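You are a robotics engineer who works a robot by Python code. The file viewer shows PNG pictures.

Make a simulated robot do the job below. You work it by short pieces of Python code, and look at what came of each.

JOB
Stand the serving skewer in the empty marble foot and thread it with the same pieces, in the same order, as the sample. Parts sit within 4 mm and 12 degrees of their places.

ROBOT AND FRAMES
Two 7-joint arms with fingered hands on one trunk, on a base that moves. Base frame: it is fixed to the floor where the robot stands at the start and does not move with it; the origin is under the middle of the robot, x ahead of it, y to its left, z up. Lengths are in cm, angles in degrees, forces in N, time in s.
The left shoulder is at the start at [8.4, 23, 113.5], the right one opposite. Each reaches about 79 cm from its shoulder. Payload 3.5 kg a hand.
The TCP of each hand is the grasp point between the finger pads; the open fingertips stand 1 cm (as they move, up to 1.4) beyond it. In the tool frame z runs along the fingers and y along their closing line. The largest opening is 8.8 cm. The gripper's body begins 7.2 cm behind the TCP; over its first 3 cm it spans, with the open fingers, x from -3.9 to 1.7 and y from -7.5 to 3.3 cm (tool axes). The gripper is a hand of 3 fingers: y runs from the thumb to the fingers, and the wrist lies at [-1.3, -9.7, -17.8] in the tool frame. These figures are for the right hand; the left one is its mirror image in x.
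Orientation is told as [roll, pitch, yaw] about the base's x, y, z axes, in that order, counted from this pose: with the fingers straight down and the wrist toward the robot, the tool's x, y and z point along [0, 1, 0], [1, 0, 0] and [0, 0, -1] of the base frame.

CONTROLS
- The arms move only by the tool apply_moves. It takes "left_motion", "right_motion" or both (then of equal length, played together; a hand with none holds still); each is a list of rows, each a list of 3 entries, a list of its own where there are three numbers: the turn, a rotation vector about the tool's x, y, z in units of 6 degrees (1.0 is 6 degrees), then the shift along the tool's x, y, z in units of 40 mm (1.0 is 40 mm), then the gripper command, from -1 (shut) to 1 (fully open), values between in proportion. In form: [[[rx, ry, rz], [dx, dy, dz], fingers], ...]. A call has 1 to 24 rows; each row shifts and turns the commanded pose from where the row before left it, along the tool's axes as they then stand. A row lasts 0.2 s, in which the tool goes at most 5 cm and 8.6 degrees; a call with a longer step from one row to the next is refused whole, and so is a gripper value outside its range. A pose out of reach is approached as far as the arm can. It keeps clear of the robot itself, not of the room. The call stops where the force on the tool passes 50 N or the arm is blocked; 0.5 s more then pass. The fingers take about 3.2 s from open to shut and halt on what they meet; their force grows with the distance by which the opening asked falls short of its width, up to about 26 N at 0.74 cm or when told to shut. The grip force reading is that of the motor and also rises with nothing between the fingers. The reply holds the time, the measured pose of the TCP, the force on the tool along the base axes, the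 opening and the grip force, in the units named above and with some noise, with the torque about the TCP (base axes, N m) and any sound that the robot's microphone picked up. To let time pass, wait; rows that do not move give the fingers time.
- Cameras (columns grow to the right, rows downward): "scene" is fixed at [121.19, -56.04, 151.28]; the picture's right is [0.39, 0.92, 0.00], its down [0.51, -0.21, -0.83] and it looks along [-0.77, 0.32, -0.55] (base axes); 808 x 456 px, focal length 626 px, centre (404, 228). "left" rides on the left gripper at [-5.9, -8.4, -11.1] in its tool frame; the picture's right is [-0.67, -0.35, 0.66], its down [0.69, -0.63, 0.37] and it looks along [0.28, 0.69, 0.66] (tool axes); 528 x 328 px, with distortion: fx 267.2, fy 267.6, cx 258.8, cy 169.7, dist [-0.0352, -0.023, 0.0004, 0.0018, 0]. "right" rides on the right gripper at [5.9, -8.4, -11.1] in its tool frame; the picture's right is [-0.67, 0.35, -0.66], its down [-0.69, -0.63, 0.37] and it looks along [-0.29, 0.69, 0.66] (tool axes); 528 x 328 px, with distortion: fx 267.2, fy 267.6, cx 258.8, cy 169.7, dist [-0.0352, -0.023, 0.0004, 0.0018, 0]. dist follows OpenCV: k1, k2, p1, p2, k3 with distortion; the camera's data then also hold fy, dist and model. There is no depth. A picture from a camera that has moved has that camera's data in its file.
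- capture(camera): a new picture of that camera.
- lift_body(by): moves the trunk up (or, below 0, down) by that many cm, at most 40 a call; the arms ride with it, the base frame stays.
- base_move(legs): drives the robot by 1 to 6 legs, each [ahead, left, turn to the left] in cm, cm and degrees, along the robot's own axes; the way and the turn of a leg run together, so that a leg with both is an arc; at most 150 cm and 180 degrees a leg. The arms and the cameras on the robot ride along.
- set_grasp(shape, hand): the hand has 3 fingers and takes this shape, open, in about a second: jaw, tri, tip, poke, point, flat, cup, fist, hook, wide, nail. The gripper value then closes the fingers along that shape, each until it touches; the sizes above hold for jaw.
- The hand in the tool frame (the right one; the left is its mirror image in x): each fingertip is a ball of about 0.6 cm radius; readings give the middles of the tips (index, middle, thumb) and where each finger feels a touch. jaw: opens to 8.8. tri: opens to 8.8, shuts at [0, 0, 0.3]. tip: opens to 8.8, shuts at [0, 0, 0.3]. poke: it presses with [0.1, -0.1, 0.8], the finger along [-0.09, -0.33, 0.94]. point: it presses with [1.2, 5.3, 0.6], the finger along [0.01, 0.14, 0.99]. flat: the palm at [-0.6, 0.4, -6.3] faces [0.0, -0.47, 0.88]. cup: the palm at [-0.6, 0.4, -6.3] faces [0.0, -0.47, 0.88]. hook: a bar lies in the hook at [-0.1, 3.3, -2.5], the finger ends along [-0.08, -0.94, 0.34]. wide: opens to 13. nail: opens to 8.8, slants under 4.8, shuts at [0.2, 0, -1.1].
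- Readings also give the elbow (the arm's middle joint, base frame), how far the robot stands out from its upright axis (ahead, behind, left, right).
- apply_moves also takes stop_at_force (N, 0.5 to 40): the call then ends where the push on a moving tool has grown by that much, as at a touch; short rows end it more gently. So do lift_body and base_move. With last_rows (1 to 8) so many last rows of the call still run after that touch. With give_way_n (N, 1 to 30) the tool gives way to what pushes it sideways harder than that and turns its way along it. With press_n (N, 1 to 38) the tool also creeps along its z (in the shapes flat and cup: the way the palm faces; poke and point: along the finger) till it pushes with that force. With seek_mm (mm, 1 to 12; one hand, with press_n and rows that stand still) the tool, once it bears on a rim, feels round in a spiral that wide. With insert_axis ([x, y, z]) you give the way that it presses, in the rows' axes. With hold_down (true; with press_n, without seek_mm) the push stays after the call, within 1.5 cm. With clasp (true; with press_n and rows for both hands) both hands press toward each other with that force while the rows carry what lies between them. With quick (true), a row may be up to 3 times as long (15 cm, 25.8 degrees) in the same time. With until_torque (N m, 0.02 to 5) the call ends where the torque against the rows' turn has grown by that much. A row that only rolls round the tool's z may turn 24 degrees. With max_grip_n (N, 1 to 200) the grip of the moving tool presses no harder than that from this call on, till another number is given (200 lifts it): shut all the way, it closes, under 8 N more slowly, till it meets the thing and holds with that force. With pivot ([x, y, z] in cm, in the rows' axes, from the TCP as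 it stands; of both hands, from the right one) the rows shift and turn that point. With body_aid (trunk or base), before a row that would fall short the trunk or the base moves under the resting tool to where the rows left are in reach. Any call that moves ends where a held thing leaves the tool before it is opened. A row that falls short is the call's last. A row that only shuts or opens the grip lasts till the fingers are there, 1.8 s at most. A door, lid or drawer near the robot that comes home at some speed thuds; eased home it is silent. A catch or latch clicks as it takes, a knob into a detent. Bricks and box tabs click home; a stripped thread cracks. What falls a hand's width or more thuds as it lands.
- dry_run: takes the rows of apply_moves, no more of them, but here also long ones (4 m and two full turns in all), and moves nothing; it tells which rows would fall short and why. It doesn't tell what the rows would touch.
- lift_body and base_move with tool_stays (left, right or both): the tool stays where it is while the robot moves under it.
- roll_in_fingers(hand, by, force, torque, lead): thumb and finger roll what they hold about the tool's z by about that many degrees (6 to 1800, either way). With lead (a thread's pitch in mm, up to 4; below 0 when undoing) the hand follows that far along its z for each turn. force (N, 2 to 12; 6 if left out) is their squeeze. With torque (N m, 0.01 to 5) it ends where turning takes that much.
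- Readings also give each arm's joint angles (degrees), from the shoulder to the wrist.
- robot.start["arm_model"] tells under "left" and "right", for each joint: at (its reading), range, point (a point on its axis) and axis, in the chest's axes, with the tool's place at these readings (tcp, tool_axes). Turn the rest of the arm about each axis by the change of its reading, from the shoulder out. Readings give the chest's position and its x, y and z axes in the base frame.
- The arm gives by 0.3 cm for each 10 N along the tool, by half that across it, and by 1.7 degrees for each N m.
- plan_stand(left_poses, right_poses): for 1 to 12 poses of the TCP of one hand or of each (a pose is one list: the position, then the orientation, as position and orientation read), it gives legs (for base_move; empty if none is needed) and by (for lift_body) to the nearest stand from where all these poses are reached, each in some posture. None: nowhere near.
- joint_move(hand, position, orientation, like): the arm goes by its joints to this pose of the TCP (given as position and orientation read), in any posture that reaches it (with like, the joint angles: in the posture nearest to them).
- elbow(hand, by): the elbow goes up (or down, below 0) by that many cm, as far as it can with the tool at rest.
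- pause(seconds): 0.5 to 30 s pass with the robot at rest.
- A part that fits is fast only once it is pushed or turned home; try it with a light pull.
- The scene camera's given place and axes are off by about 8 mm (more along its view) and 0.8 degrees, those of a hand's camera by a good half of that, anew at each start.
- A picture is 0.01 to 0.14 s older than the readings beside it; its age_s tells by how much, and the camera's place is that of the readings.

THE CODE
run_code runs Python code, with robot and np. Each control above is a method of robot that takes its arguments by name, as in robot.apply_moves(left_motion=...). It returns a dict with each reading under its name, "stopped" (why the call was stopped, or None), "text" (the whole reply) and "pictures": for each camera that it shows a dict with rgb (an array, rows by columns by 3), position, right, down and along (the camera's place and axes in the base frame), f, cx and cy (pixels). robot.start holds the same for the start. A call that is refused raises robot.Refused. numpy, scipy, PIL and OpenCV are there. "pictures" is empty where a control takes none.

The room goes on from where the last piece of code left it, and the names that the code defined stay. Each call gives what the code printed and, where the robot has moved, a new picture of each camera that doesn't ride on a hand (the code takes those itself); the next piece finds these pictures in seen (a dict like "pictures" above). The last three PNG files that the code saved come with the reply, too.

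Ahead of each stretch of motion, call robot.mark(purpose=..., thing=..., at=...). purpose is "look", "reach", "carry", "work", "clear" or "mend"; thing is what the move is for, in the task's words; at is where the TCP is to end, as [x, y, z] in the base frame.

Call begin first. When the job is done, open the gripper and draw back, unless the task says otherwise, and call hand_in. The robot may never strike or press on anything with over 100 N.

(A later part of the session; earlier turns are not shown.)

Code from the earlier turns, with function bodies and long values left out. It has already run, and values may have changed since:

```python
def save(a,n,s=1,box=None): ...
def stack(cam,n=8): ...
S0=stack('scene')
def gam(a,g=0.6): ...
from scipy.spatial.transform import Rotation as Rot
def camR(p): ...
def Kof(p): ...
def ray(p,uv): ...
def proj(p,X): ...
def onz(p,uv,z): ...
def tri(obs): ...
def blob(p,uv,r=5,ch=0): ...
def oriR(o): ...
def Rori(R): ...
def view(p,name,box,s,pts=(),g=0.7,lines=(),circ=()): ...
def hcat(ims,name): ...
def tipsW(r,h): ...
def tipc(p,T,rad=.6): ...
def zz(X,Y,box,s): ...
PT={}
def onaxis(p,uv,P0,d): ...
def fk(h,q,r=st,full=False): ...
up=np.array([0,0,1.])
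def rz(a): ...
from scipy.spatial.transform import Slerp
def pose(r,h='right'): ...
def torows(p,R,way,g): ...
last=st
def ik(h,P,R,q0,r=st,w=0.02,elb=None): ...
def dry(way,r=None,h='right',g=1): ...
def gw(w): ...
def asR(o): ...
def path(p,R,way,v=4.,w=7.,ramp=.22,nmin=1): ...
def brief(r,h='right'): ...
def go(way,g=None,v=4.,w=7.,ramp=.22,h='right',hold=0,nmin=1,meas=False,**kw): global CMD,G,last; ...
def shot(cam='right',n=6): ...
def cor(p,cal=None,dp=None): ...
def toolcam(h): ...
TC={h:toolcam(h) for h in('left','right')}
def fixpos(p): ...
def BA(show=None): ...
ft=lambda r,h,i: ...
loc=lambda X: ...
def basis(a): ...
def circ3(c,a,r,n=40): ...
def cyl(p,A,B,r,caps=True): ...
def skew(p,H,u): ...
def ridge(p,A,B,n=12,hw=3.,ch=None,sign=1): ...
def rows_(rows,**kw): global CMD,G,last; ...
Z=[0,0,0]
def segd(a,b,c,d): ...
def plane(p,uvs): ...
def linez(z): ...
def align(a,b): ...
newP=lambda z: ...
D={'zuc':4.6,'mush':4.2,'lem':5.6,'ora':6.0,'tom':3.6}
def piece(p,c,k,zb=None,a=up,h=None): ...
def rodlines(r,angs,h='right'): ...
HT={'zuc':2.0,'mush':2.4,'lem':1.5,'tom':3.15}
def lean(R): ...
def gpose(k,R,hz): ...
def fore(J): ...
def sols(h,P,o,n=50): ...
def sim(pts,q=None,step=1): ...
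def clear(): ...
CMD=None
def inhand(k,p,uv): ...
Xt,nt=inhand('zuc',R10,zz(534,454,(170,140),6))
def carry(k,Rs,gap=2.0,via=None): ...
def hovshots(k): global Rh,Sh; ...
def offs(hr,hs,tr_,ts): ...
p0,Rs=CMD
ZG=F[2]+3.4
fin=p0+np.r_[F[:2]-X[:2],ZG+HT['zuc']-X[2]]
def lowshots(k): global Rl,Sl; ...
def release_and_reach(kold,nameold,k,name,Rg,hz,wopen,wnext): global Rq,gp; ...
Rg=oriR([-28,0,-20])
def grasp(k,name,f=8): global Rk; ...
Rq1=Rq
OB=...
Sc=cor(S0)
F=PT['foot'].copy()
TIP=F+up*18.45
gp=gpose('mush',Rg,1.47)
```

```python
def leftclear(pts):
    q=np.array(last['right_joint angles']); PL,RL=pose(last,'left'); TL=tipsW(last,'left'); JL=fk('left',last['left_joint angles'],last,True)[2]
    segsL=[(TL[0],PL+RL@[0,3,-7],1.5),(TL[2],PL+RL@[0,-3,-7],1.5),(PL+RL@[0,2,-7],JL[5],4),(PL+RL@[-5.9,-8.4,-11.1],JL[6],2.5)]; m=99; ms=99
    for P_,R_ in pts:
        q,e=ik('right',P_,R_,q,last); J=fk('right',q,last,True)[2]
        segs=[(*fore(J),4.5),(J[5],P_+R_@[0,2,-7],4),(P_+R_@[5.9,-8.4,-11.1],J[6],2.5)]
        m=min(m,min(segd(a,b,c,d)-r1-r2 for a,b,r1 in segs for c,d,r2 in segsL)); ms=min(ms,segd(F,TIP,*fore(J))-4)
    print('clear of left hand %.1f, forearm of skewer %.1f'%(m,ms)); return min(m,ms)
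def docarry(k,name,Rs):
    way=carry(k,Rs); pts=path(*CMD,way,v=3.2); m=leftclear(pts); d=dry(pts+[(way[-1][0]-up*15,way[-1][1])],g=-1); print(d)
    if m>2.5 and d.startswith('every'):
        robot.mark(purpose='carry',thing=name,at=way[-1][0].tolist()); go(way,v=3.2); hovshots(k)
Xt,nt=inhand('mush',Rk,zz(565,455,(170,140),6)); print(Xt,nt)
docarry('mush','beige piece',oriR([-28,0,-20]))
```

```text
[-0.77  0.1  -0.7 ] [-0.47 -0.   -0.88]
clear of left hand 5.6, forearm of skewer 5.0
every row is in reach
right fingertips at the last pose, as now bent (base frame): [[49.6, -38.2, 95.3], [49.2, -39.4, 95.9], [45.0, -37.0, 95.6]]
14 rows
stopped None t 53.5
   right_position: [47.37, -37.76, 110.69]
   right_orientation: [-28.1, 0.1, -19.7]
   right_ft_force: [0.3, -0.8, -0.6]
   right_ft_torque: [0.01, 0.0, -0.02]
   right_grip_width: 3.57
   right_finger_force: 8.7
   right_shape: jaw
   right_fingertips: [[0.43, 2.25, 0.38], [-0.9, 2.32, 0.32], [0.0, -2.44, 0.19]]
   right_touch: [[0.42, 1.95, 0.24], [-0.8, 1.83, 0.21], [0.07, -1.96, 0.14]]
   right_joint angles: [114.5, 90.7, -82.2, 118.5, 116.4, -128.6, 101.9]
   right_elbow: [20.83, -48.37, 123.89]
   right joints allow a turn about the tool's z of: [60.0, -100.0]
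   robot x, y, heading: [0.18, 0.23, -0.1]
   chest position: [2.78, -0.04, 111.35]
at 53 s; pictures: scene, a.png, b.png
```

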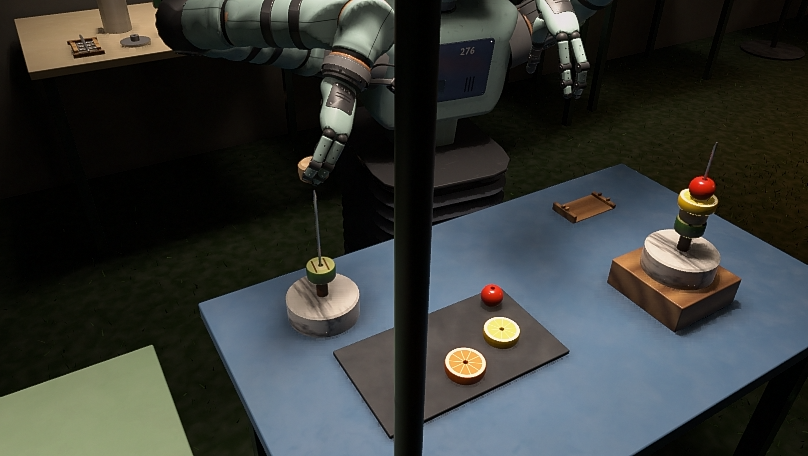

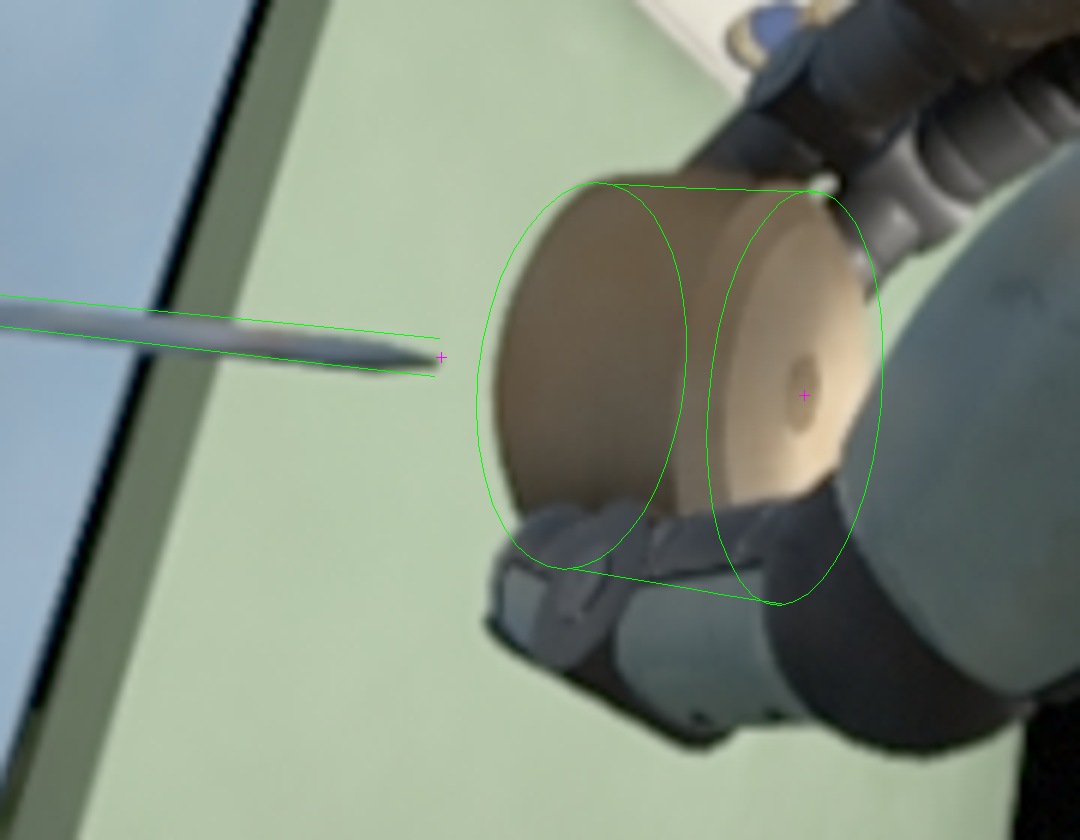

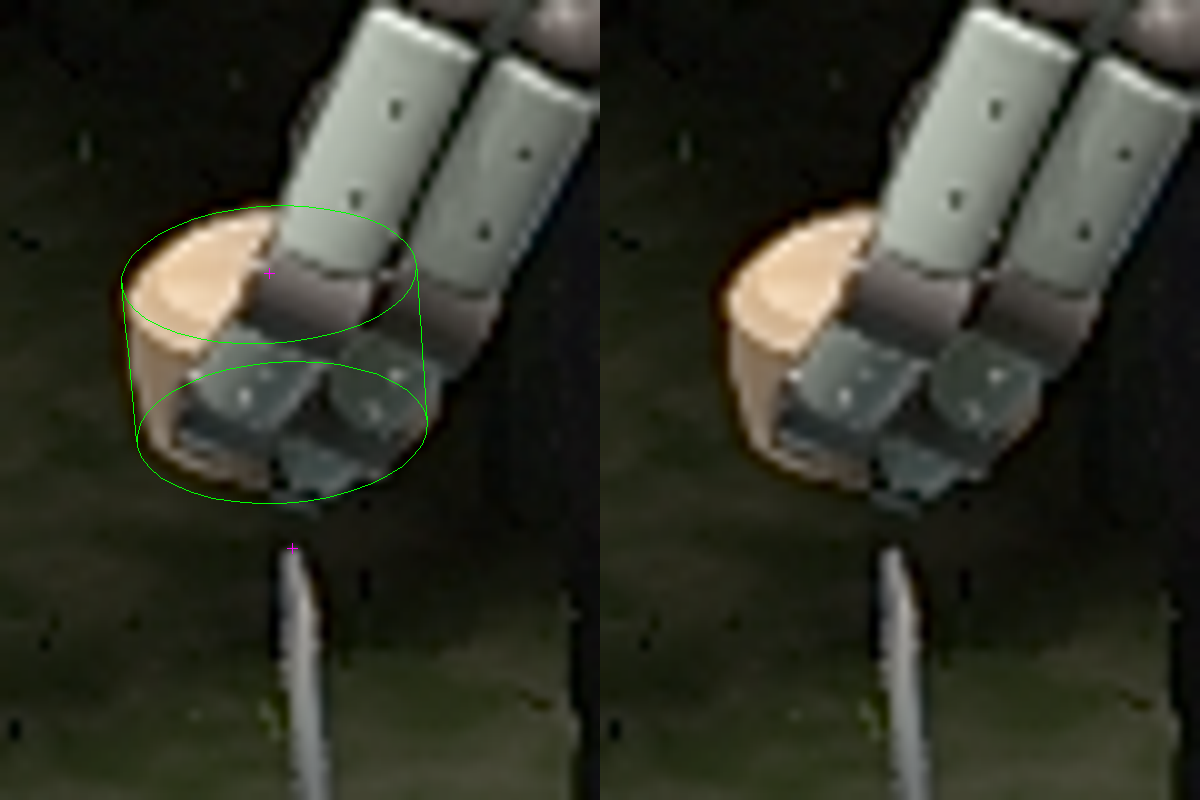

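```python
def thread(k,name,X,T,zbase):
    d=T-X; d[2]=0; p0,Rs=CMD; gap=X[2]-HT[k]-T[2]
    fin=p0+d+np.r_[(F[:2]-T[:2])*.5,zbase+HT[k]-X[2]-.08]; print(gap,fin)
    if np.linalg.norm(d)>.5: print('offset too large'); return
    robot.mark(purpose='carry',thing=name,at=fin.tolist())
    go([(p0+d-up*(gap-.6),Rs),(p0+d-up*(gap+3.0),Rs),(fin,Rs)],v=.72,ramp=.08,stop_at_force=2.5)
    lowshots(k)
X,T=offs((803,394),(271,276),(441,362),(291,549))
thread('mush','beige piece',X,T,ZG+2.0)
```

```text
hole [ 47.39 -38.14 111.68] [array([-0.4, -0.4]), array([-0.2, -0.2])] pred [ 47.34 -38.12 111.67] tip [ 47.33 -38.13 107.42] [array([-0.1, -0.2]), array([-0.1, -0.1])] d [-0.07  0.   -4.26]
1.8597305606621433 [ 47.33 -37.74  95.9 ]
23 rows
stopped None t 60.1
   right_position: [47.27, -37.77, 95.72]
   right_orientation: [-28.2, 0.1, -19.7]
   right_ft_force: [-0.2, 0.3, 0.1]
   right_ft_torque: [-0.03, 0.0, 0.01]
   right_grip_width: 3.48
   right_finger_force: 8.2
   right_shape: jaw
   right_fingertips: [[0.43, 2.25, 0.38], [-0.85, 2.14, 0.29], [0.06, -2.38, 0.32]]
   right_touch: [[0.34, 1.86, 0.32], [-0.81, 1.82, 0.27], [0.13, -1.98, 0.2]]
   right_joint angles: [95.1, 87.8, -87.2, 126.0, 91.5, -113.0, 109.2]
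   right_elbow: [22.76, -49.23, 119.32]
   right joints allow a turn about the tool's z of: [40.0, -130.0]
   robot x, y, heading: [0.18, 0.23, -0.1]
   chest position: [2.77, -0.05, 111.36]
at 60 s; pictures: scene, a.png, b.png
```

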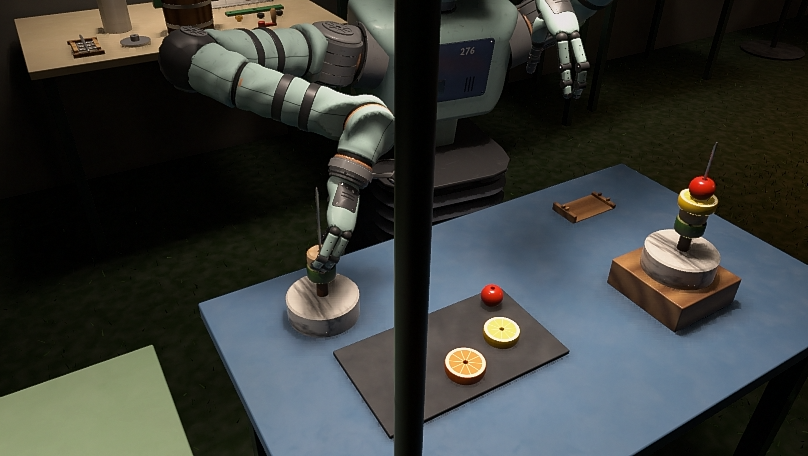

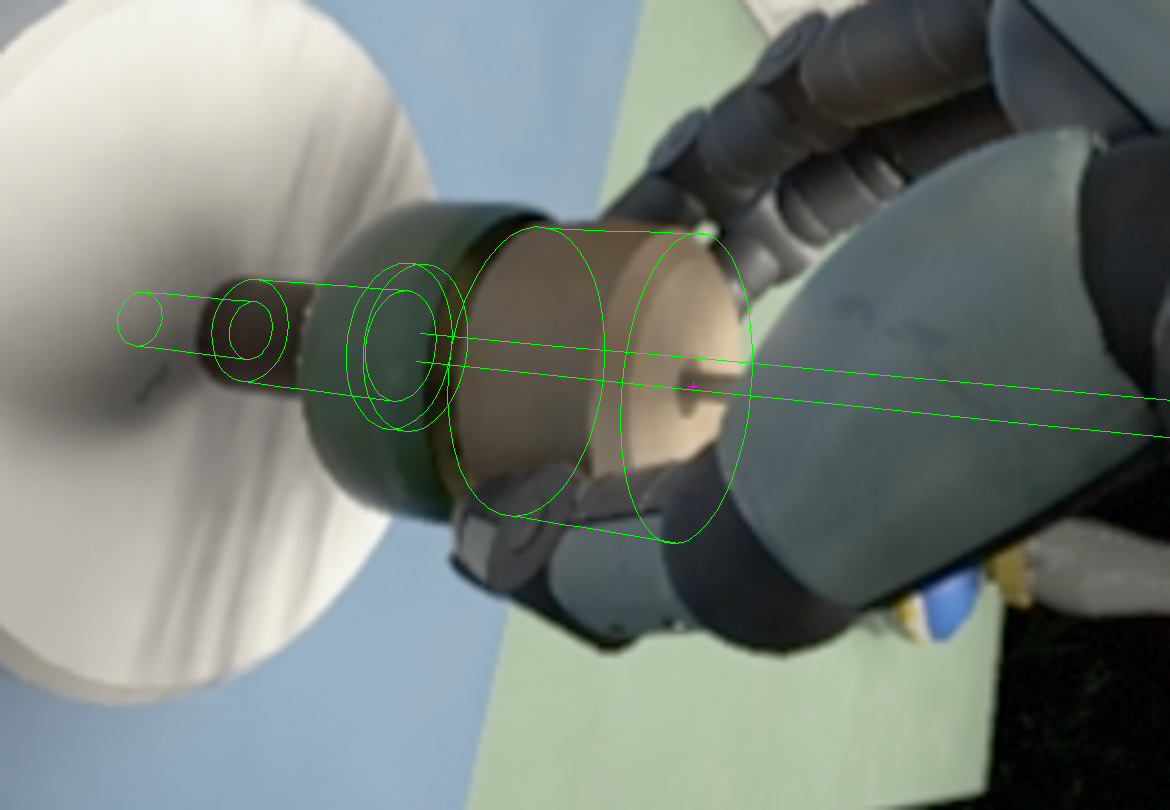

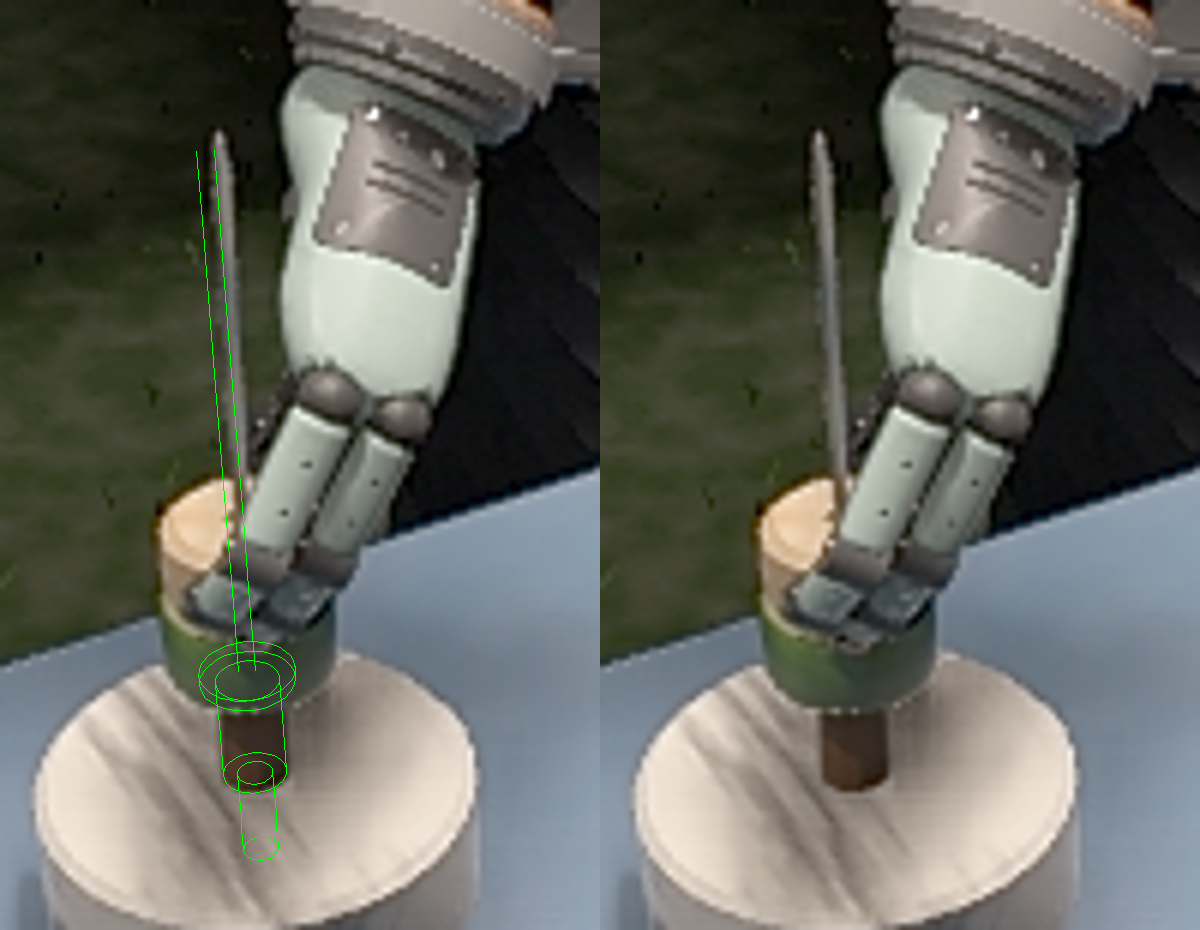

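```python
def nb(gp,Rg,k,w):
    out={}
    for o in('tom','ora'):
        if o==k: continue
        c=PT[o]; m=99
        for t in ([0,-(w/2+.7),.2],[0,-(w/2+.9),-1.5],[.3,-(w/2+.9),-3],[.5,w/2+.6,.3],[-.9,w/2+.6,.3],[-1.2,w/2+1.2,-1.5]):
            X_=gp+Rg@t; m=min(m,np.hypot(np.linalg.norm((X_-c)[:2])-D[o]/2,max(0,X_[2]-c[2]))-.7)
        out[o]=round(m,1)
    return out
def carry(k,Rs,gap=2.0,start=None):
    p0,Rg_=start or CMD
    Rs=align(Rs@nt,up)@Rs
    hov=TIP+up*(gap+HT[k])-Rs@Xt; d=hov-p0; d[2]=0; L=np.linalg.norm(d); d/=L
    sl=Slerp([0,1],Rot.from_matrix([Rg_,Rs]))
    return [(p0+up*3.6+d*.5,Rg_),(np.r_[(p0+d*L*.36)[:2],98.5],sl(.35).as_matrix()),(hov-d*7-up*.2,sl(.8).as_matrix()),(hov,Rs)]
for yw in(10,-5,-20,-35,-45):
    Rg=oriR([-26,0,yw]); g_=gpose('lem',Rg,1.2); p0,Rs=CMD
    print(yw,nb(g_,Rg,'lem',7.0))
    pts=path(p0,Rs,[(p0+lean(Rs)*5+up*1.,Rs),(g_+up*4.4,Rg)],v=2.6); leftclear(pts)
    leftclear(pts[-1:]+path(g_,Rg,carry('lem',oriR([-26,0,-20]),start=(g_,Rg)),v=3.2))
```

```text
10 {'tom': np.float64(0.5), 'ora': np.float64(4.4)}
clear of left hand 6.5, forearm of skewer 5.7
clear of left hand 6.1, forearm of skewer 5.1
-5 {'tom': np.float64(0.5), 'ora': np.float64(3.4)}
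clear of left hand 5.1, forearm of skewer 6.7
clear of left hand 4.9, forearm of skewer 6.0
-20 {'tom': np.float64(0.8), 'ora': np.float64(2.4)}
clear of left hand 4.2, forearm of skewer 8.3
clear of left hand 3.4, forearm of skewer 8.0
-35 {'tom': np.float64(1.3), 'ora': np.float64(1.6)}
clear of left hand 3.5, forearm of skewer 8.9
clear of left hand 2.6, forearm of skewer 9.9
-45 {'tom': np.float64(1.8), 'ora': np.float64(1.3)}
clear of left hand 3.3, forearm of skewer 8.9
clear of left hand 2.4, forearm of skewer 10.4
at 60 s; pictures: none, as the robot has not moved
```

```python
Rg=oriR([-25,0,-25])
release_and_reach('mush','beige piece','lem','lemon slice',Rg,1.3,5.8,6.8)
```

```text
[ 47.4 -37.5  96. ] [  95.   87.  -87.  125.   92. -113.  109.] [ 23. -49. 119.] fore 12.9 upper 29 cam 14 th 4.0 fi 3.7 left 25 [ 43. -25. 103.]
[ 48.1 -35.5  96.9] [  98.   84.  -87.  124.   96. -117.  112.] [ 25. -48. 120.] fore 13.8 upper 27 cam 16 th 4.8 fi 4.0 left 23 [ 44. -23. 104.]
[ 49.9 -31.4  97.4] [ 101.   75.  -89.  119.  101. -121.  118.] [ 28. -45. 120.] fore 14.4 upper 24 cam 19 th 8.0 fi 7.3 left 19 [ 46. -19. 104.]
[ 52.4 -27.   97.1] [ 104.   65.  -90.  112.  104. -123.  122.] [ 32. -41. 120.] fore 14.3 upper 20 cam 24 th 12.5 fi 12.2 left 14 [ 48. -14. 104.]
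[ 55.4 -22.8  96.3] [ 104.   56.  -90.  102.  105. -123.  123.] [ 35. -37. 119.] fore 13.9 upper 17 cam 28 th 17.1 fi 17.2 left 11 [ 51. -10. 104.]
[ 58.6 -19.1  94.8] [ 103.   46.  -89.   90.  103. -122.  121.] [ 37. -33. 117.] fore 13.2 upper 15 cam 33 th 21.7 fi 22.0 left 9 [ 55.  -6. 102.]
[ 61.5 -16.3  92.9] [ 101.   37.  -88.   77.   99. -119.  117.] [ 38. -29. 115.] fore 12.9 upper 15 cam 36 th 25.5 fi 25.9 left 10 [ 58.  -4. 100.]
[ 63.  -15.1  91.7] [ 100.   33.  -88.   69.   97. -116.  114.] [ 39. -27. 114.] fore 13.4 upper 16 cam 38 th 27.4 fi 27.8 left 11 [60. -2. 99.]
[ 63.  -15.2  87.1] [  96.   31.  -89.   67.   92. -112.  113.] [ 39. -26. 111.] fore 12.6 upper 15 cam 38 th 27.4 fi 27.8 left 15 [60. -3. 95.]
every row is in reach
right fingertips at the last pose, as now bent (base frame): [[65.4, -15.9, 86.6], [64.7, -17.0, 87.2], [61.0, -14.2, 86.8]]
stopped None t 61.4
   right_position: [47.28, -37.76, 95.74]
   right_orientation: [-28.2, 0.1, -19.7]
   right_ft_force: [0.0, 0.5, -0.1]
   right_mean force: [0.19, -0.24, 0.0]
   right_ft_torque: [-0.01, 0.0, 0.01]
   right_grip_width: 5.87
   right_finger_force: 0.0
   right_shape: jaw
   right_fingertips: [[0.5, 3.41, 0.34], [-0.87, 3.37, 0.29], [0.0, -3.53, 0.24]]
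   right_joint angles: [95.2, 87.8, -87.2, 126.0, 91.5, -113.0, 109.2]
   right_elbow: [22.76, -49.23, 119.32]
   right joints allow a turn about the tool's z of: [40.0, -130.0]
   robot x, y, heading: [0.18, 0.23, -0.1]
   chest position: [2.78, -0.04, 111.36]
16 rows
stopped None t 65.0
   right_position: [62.99, -14.87, 91.33]
   right_orientation: [-25.3, 0.2, -24.7]
   right_ft_force: [-0.9, -0.3, 1.0]
   right_ft_torque: [-0.02, 0.03, -0.01]
   right_grip_width: 6.87
   right_finger_force: 0.1
   right_shape: jaw
   right_fingertips: [[0.51, 4.0, 0.31], [-0.94, 3.78, 0.34], [-0.02, -4.15, 0.31]]
   right_joint angles: [100.0, 32.5, -87.6, 69.7, 97.2, -117.0, 114.5]
   right_elbow: [38.72, -26.72, 114.06]
   right joints allow a turn about the tool's z of: [40.0, -110.0]
   robot x, y, heading: [0.18, 0.23, -0.1]
   chest position: [2.85, -0.06, 111.49]
forearm axis to skewer 13.6
at 65 s; pictures: scene, a.png, b.png
```

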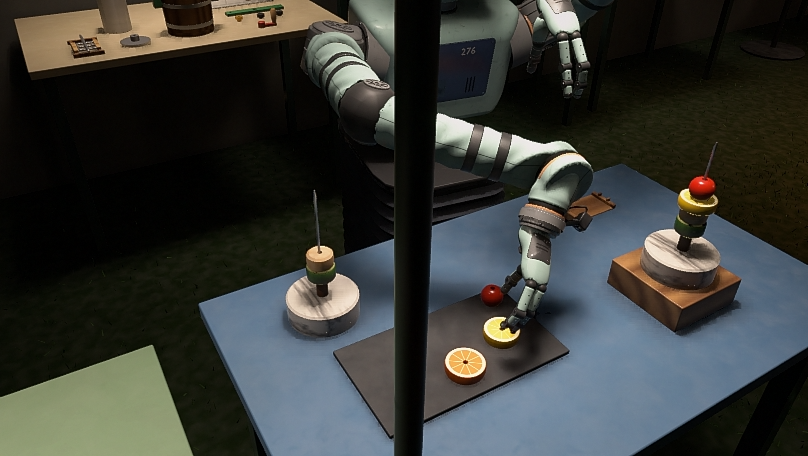

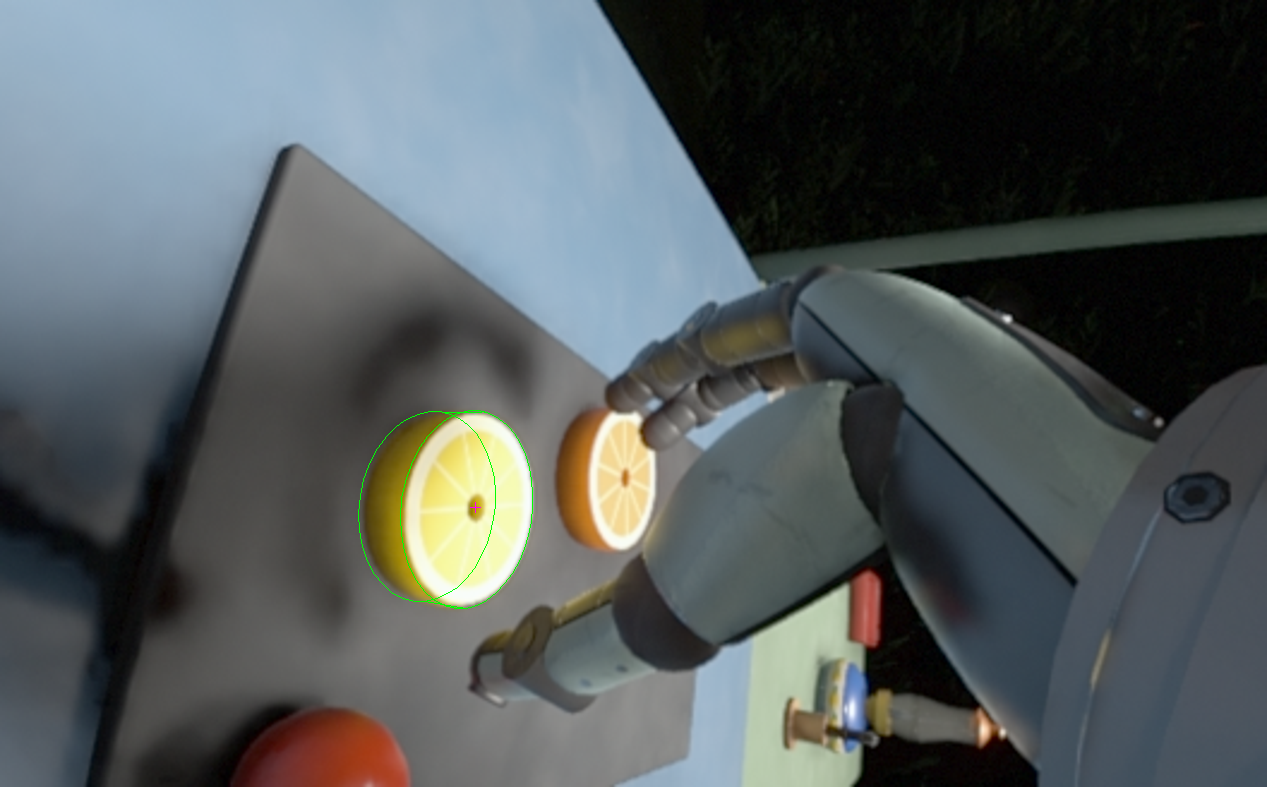

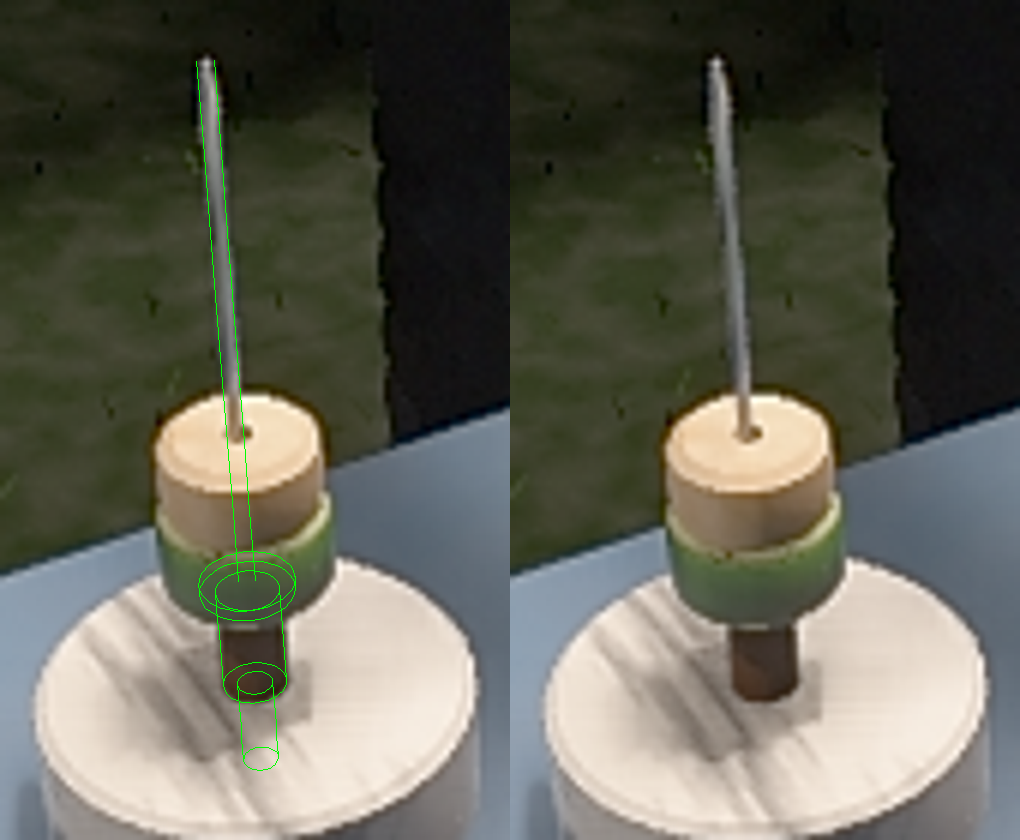

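```python
gp=gpose('lem',Rg,1.33)+np.array([.05,-.02,0])
grasp('lem','lemon slice')
```

```text
5 rows
stopped None t 66.3
   right_position: [62.98, -15.2, 86.97]
   right_orientation: [-25.3, 0.1, -24.6]
   right_ft_force: [0.2, 0.3, 0.3]
   right_ft_torque: [0.02, 0.01, 0.01]
   right_grip_width: 6.87
   right_finger_force: 0.0
   right_shape: jaw
   right_fingertips: [[0.51, 4.0, 0.31], [-0.94, 3.78, 0.34], [-0.02, -4.15, 0.31]]
   right_joint angles: [95.8, 31.0, -88.7, 68.5, 92.0, -112.8, 114.3]
   right_elbow: [38.8, -26.89, 111.65]
   right joints allow a turn about the tool's z of: [40.0, -110.0]
   robot x, y, heading: [0.18, 0.23, -0.1]
   chest position: [2.85, -0.06, 111.49]
forearm axis to skewer 12.4
stopped None t 68.1
   right_position: [62.95, -15.15, 86.95]
   right_orientation: [-25.3, 0.0, -24.7]
   right_ft_force: [0.7, -0.3, 1.9]
   right_mean force: [0.35, -0.4, 0.85]
   right_ft_torque: [-0.02, -0.06, 0.0]
   right_grip_width: 4.7
   right_finger_force: 8.5
   right_shape: jaw
   right_fingertips: [[0.51, 2.86, 0.34], [-0.96, 2.93, 0.27], [0.06, -3.14, 0.2]]
   right_touch: [[0.62, 2.7, 0.47], [-0.81, 2.59, 0.29], [0.06, -2.65, 0.19]]
   right_joint angles: [95.8, 30.9, -88.8, 68.5, 91.9, -112.9, 114.5]
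   right_elbow: [38.88, -26.27, 111.27]
   right joints allow a turn about the tool's z of: [40.0, -110.0]
   robot x, y, heading: [0.18, 0.23, -0.1]
   chest position: [2.84, -0.06, 111.49]
at 68 s; pictures: scene, a.png
```

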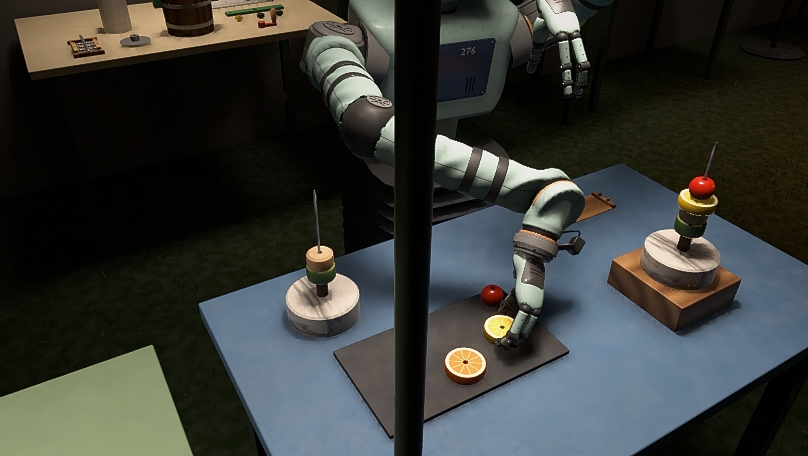

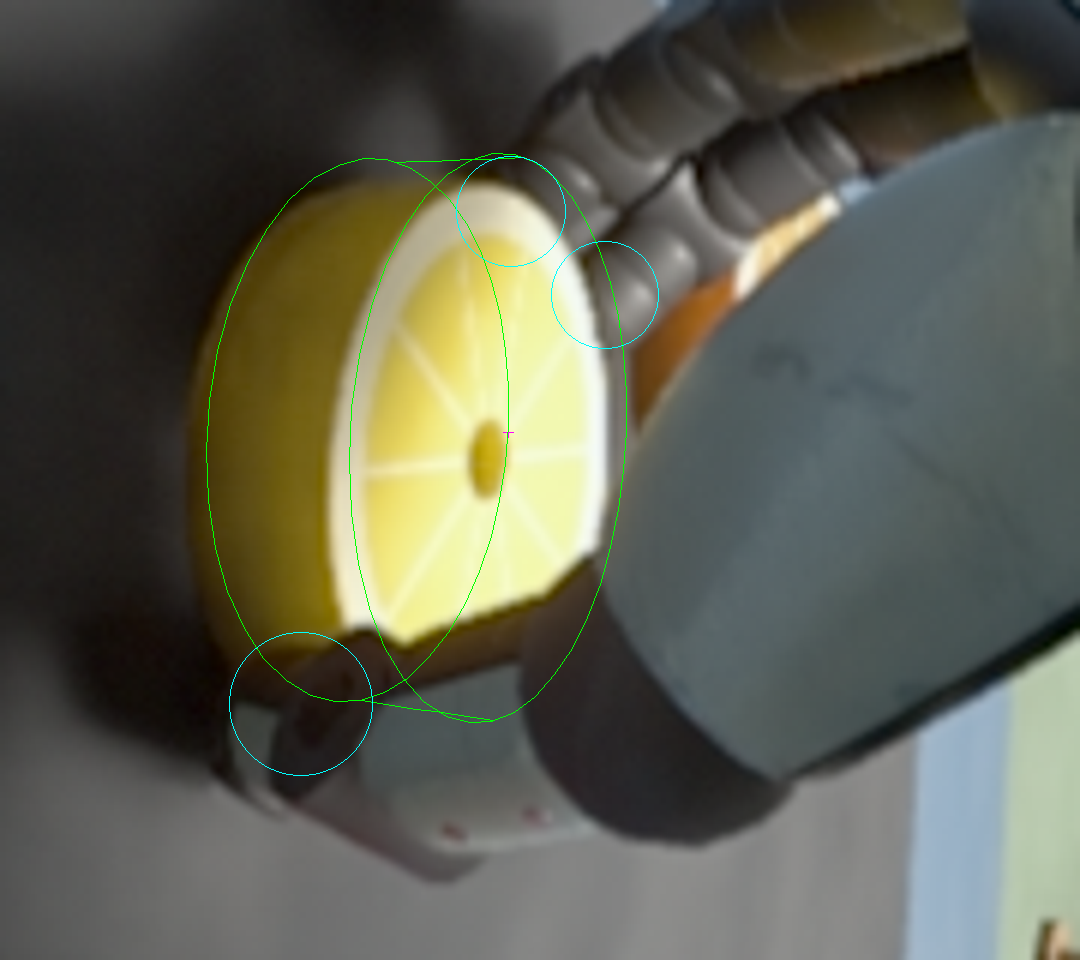

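```python
Xt,nt=inhand('lem',Rk,zz(487,459,(170,140),6)); print(Xt,nt)
docarry('lem','lemon slice',oriR([-25,0,-20]))
```

```text
[-0.32 -0.16 -0.15] [-0.43  0.   -0.9 ]
clear of left hand 3.1, forearm of skewer 8.5
every row is in reach
right fingertips at the last pose, as now bent (base frame): [[50.5, -38.7, 95.1], [50.0, -40.0, 95.8], [44.7, -37.0, 95.4]]
16 rows
stopped None t 72.1
   right_position: [47.65, -38.05, 110.59]
   right_orientation: [-25.5, 0.2, -20.1]
   right_ft_force: [-0.6, -0.4, -0.3]
   right_ft_torque: [0.0, 0.0, -0.02]
   right_grip_width: 4.77
   right_finger_force: 7.7
   right_shape: jaw
   right_fingertips: [[0.51, 2.83, 0.3], [-1.01, 2.83, 0.33], [-0.08, -3.2, 0.25]]
   right_touch: [[0.49, 2.43, 0.33], [-0.77, 2.55, 0.29], [-0.14, -2.66, 0.32]]
   right_joint angles: [113.0, 91.8, -80.5, 118.0, 115.5, -125.7, 100.4]
   right_elbow: [20.73, -48.91, 123.56]
   right joints allow a turn about the tool's z of: [70.0, -100.0]
   robot x, y, heading: [0.18, 0.23, -0.1]
   chest position: [2.89, -0.25, 111.46]
at 72 s; pictures: scene, a.png, b.png
```

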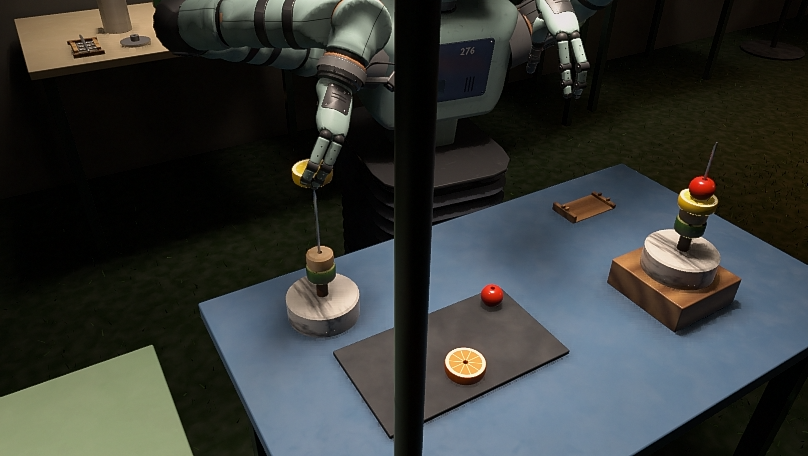

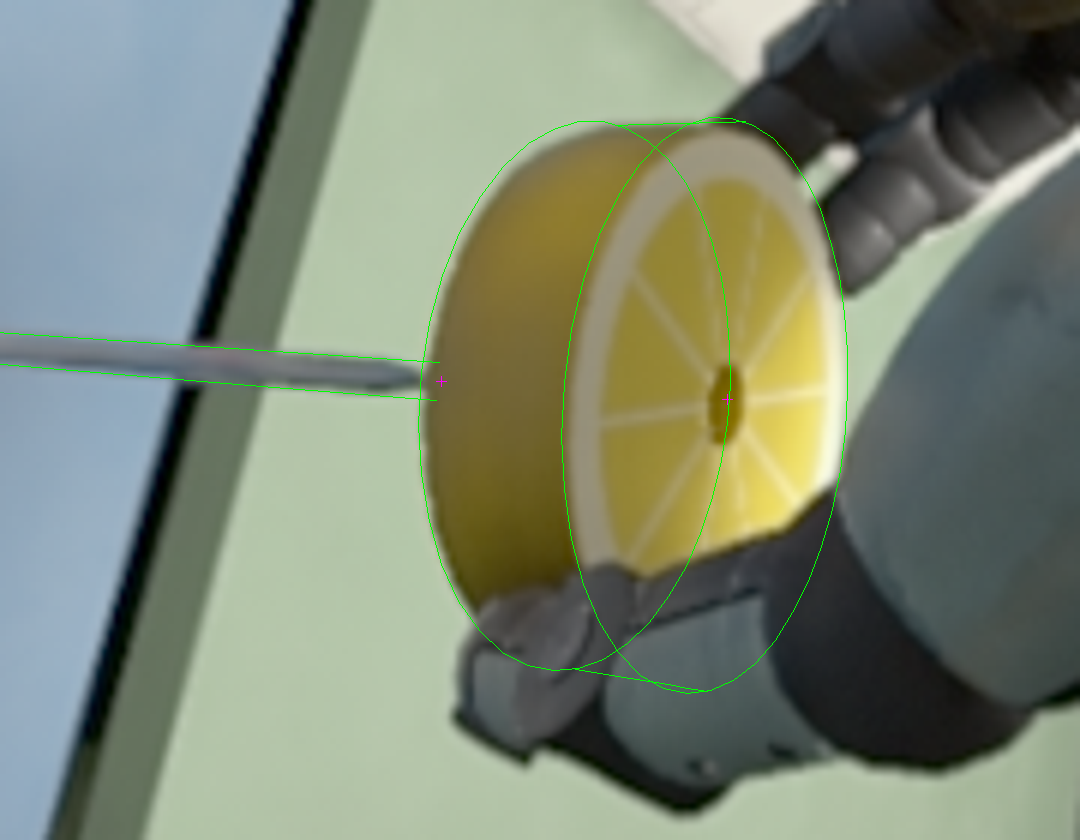

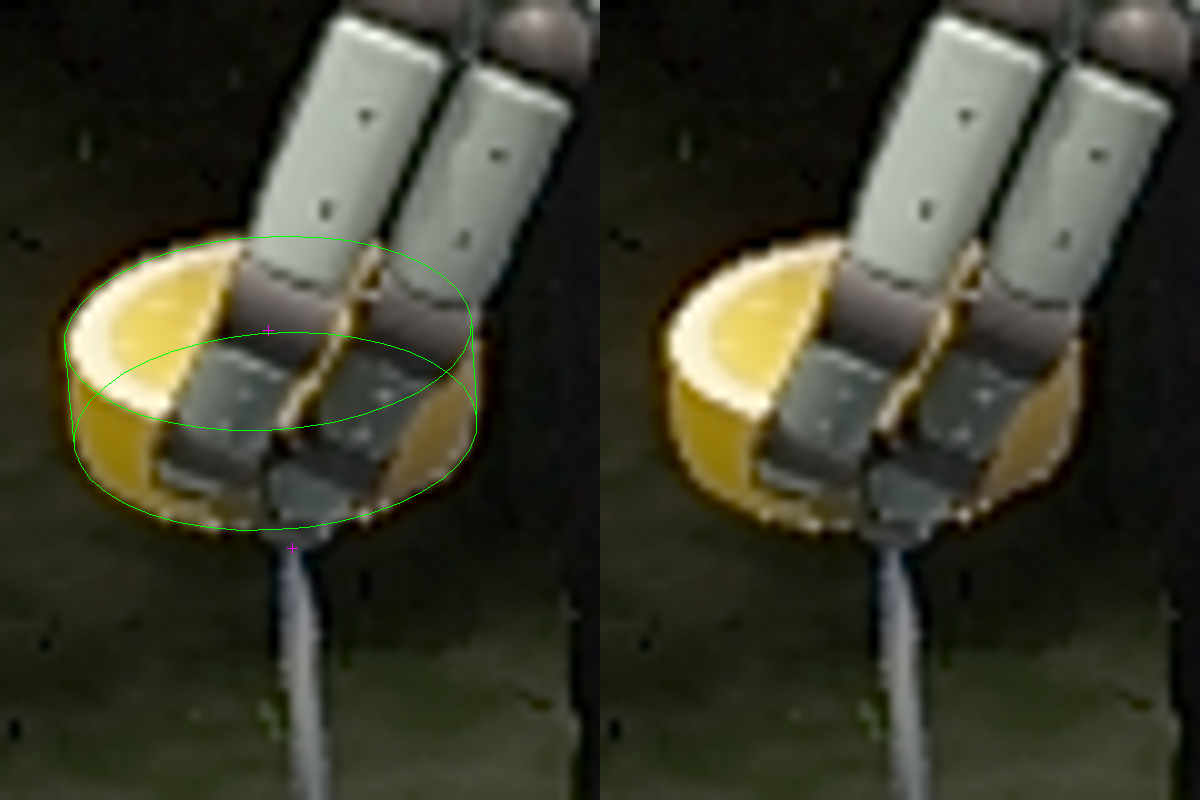

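```python
def thread(k,name,X,T,zbase):
    d=T-X; d[2]=0; p0,Rs=CMD; gap=X[2]-HT[k]-T[2]
    fin=p0+d+np.r_[(F[:2]-T[:2])*.5+[.07,-.03],zbase+HT[k]-X[2]-.08]; print(gap,fin)
    if np.linalg.norm(d)>.5: print('offset too large'); return
    robot.mark(purpose='carry',thing=name,at=fin.tolist())
    go([(p0+d-up*(gap-.6),Rs),(p0+d-up*(gap+3.0),Rs),(fin,Rs)],v=.65,ramp=.08,stop_at_force=2.5)
    lowshots(k)
X,T=offs((726,404),(272,330),(440,381),(293,547))
thread('lem','lemon slice',X,T,ZG+4.4)
```

```text
hole [ 47.38 -38.17 110.86] [array([-0.2, -0.2]), array([-0.1, -0.1])] pred [ 47.43 -38.21 110.86] tip [ 47.35 -38.09 107.44] [array([0.1, 0.1]), array([0.1, 0. ])] d [-0.02  0.08 -3.41]
1.9126352593347207 [ 47.63 -37.91  98.03]
22 rows
stopped stopped in row 22 (right hand): the force on the tool changed by as much as was asked; the commanded pose now lies on the row's line, as far along as the tool got t 78.3
   right_position: [47.75, -37.86, 98.08]
   right_orientation: [-25.5, 0.2, -20.1]
   right_ft_force: [-0.6, 0.4, 1.3]
   right_ft_torque: [0.02, 0.01, 0.02]
   right_grip_width: 4.72
   right_finger_force: 7.8
   right_shape: jaw
   right_fingertips: [[0.51, 2.83, 0.3], [-0.95, 2.78, 0.3], [0.02, -3.19, 0.29]]
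   right_touch: [[0.46, 2.43, 0.29], [-0.91, 2.47, 0.45], [-0.06, -2.71, 0.28]]
   right_joint angles: [96.6, 90.1, -84.5, 125.0, 94.3, -111.3, 105.9]
   right_elbow: [21.63, -49.52, 119.88]
   right joints allow a turn about the tool's z of: [40.0, -120.0]
   robot x, y, heading: [0.18, 0.23, -0.1]
   chest position: [2.87, -0.25, 111.46]
   stopped in row 22 (right hand): the force on the tool changed by as much as was asked; the commanded pose now lies on the row's line, as far along as the tool got
at 78 s; pictures: scene, a.png, b.png
```

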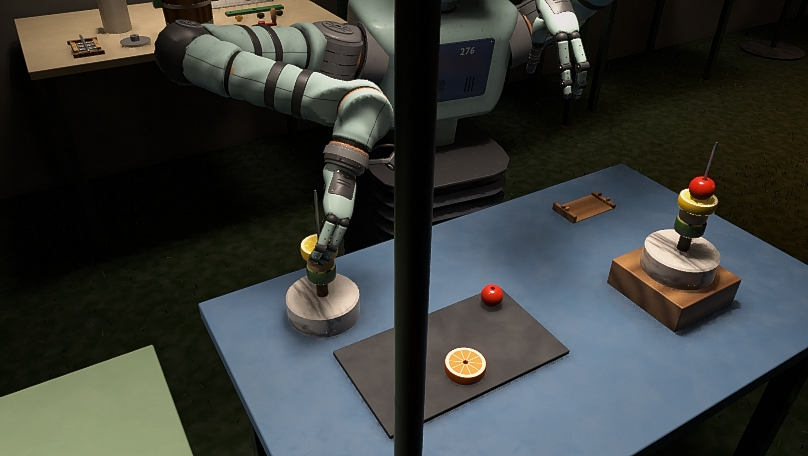

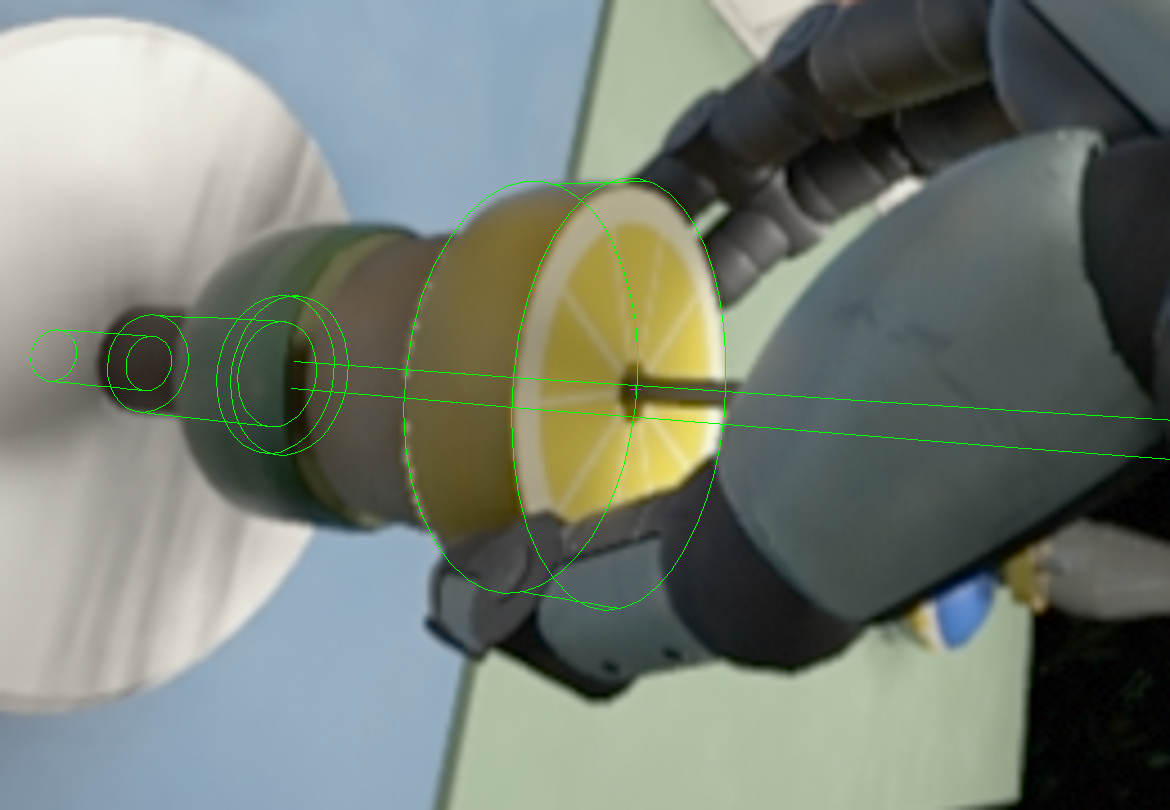

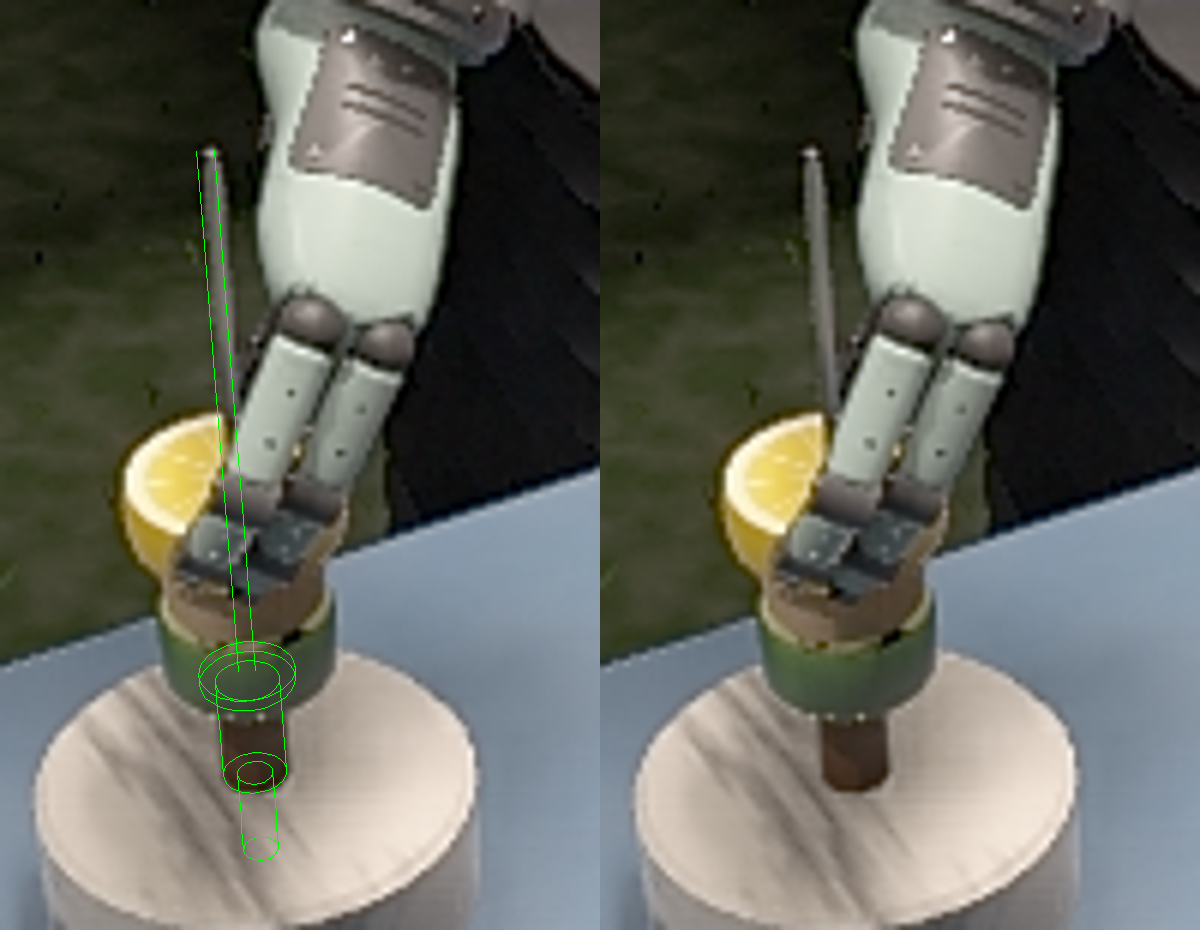

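```python
CMD=pose(last); p0,Rs=CMD
for ro,yw in((-25,20),(-25,10),(-25,0),(-25,-20),(-32,5),(-32,-10)):
    Rg=oriR([ro,0,yw]); g_=gpose('tom',Rg,1.7); print(ro,yw)
    pts=path(p0,Rs,[(p0+lean(Rs)*5+up*.3,Rs),(g_+up*4.4,Rg)],v=2.6); leftclear(pts)
    leftclear(pts[-1:]+path(g_,Rg,carry('tom',oriR([ro,0,-15]),start=(g_,Rg)),v=3.2))
```

```text
-25 20
clear of left hand 5.5, forearm of skewer 6.4
clear of left hand 5.3, forearm of skewer 5.4
-25 10
clear of left hand 4.7, forearm of skewer 6.5
clear of left hand 4.8, forearm of skewer 5.3
-25 0
clear of left hand 4.1, forearm of skewer 7.1
clear of left hand 4.1, forearm of skewer 5.8
-25 -20
clear of left hand 3.6, forearm of skewer 9.6
clear of left hand 2.9, forearm of skewer 8.6
-32 5
clear of left hand 4.1, forearm of skewer 7.4
clear of left hand 4.1, forearm of skewer 6.1
-32 -10
clear of left hand 3.7, forearm of skewer 9.5
clear of left hand 3.0, forearm of skewer 8.5
at 78 s; pictures: none, as the robot has not moved
```

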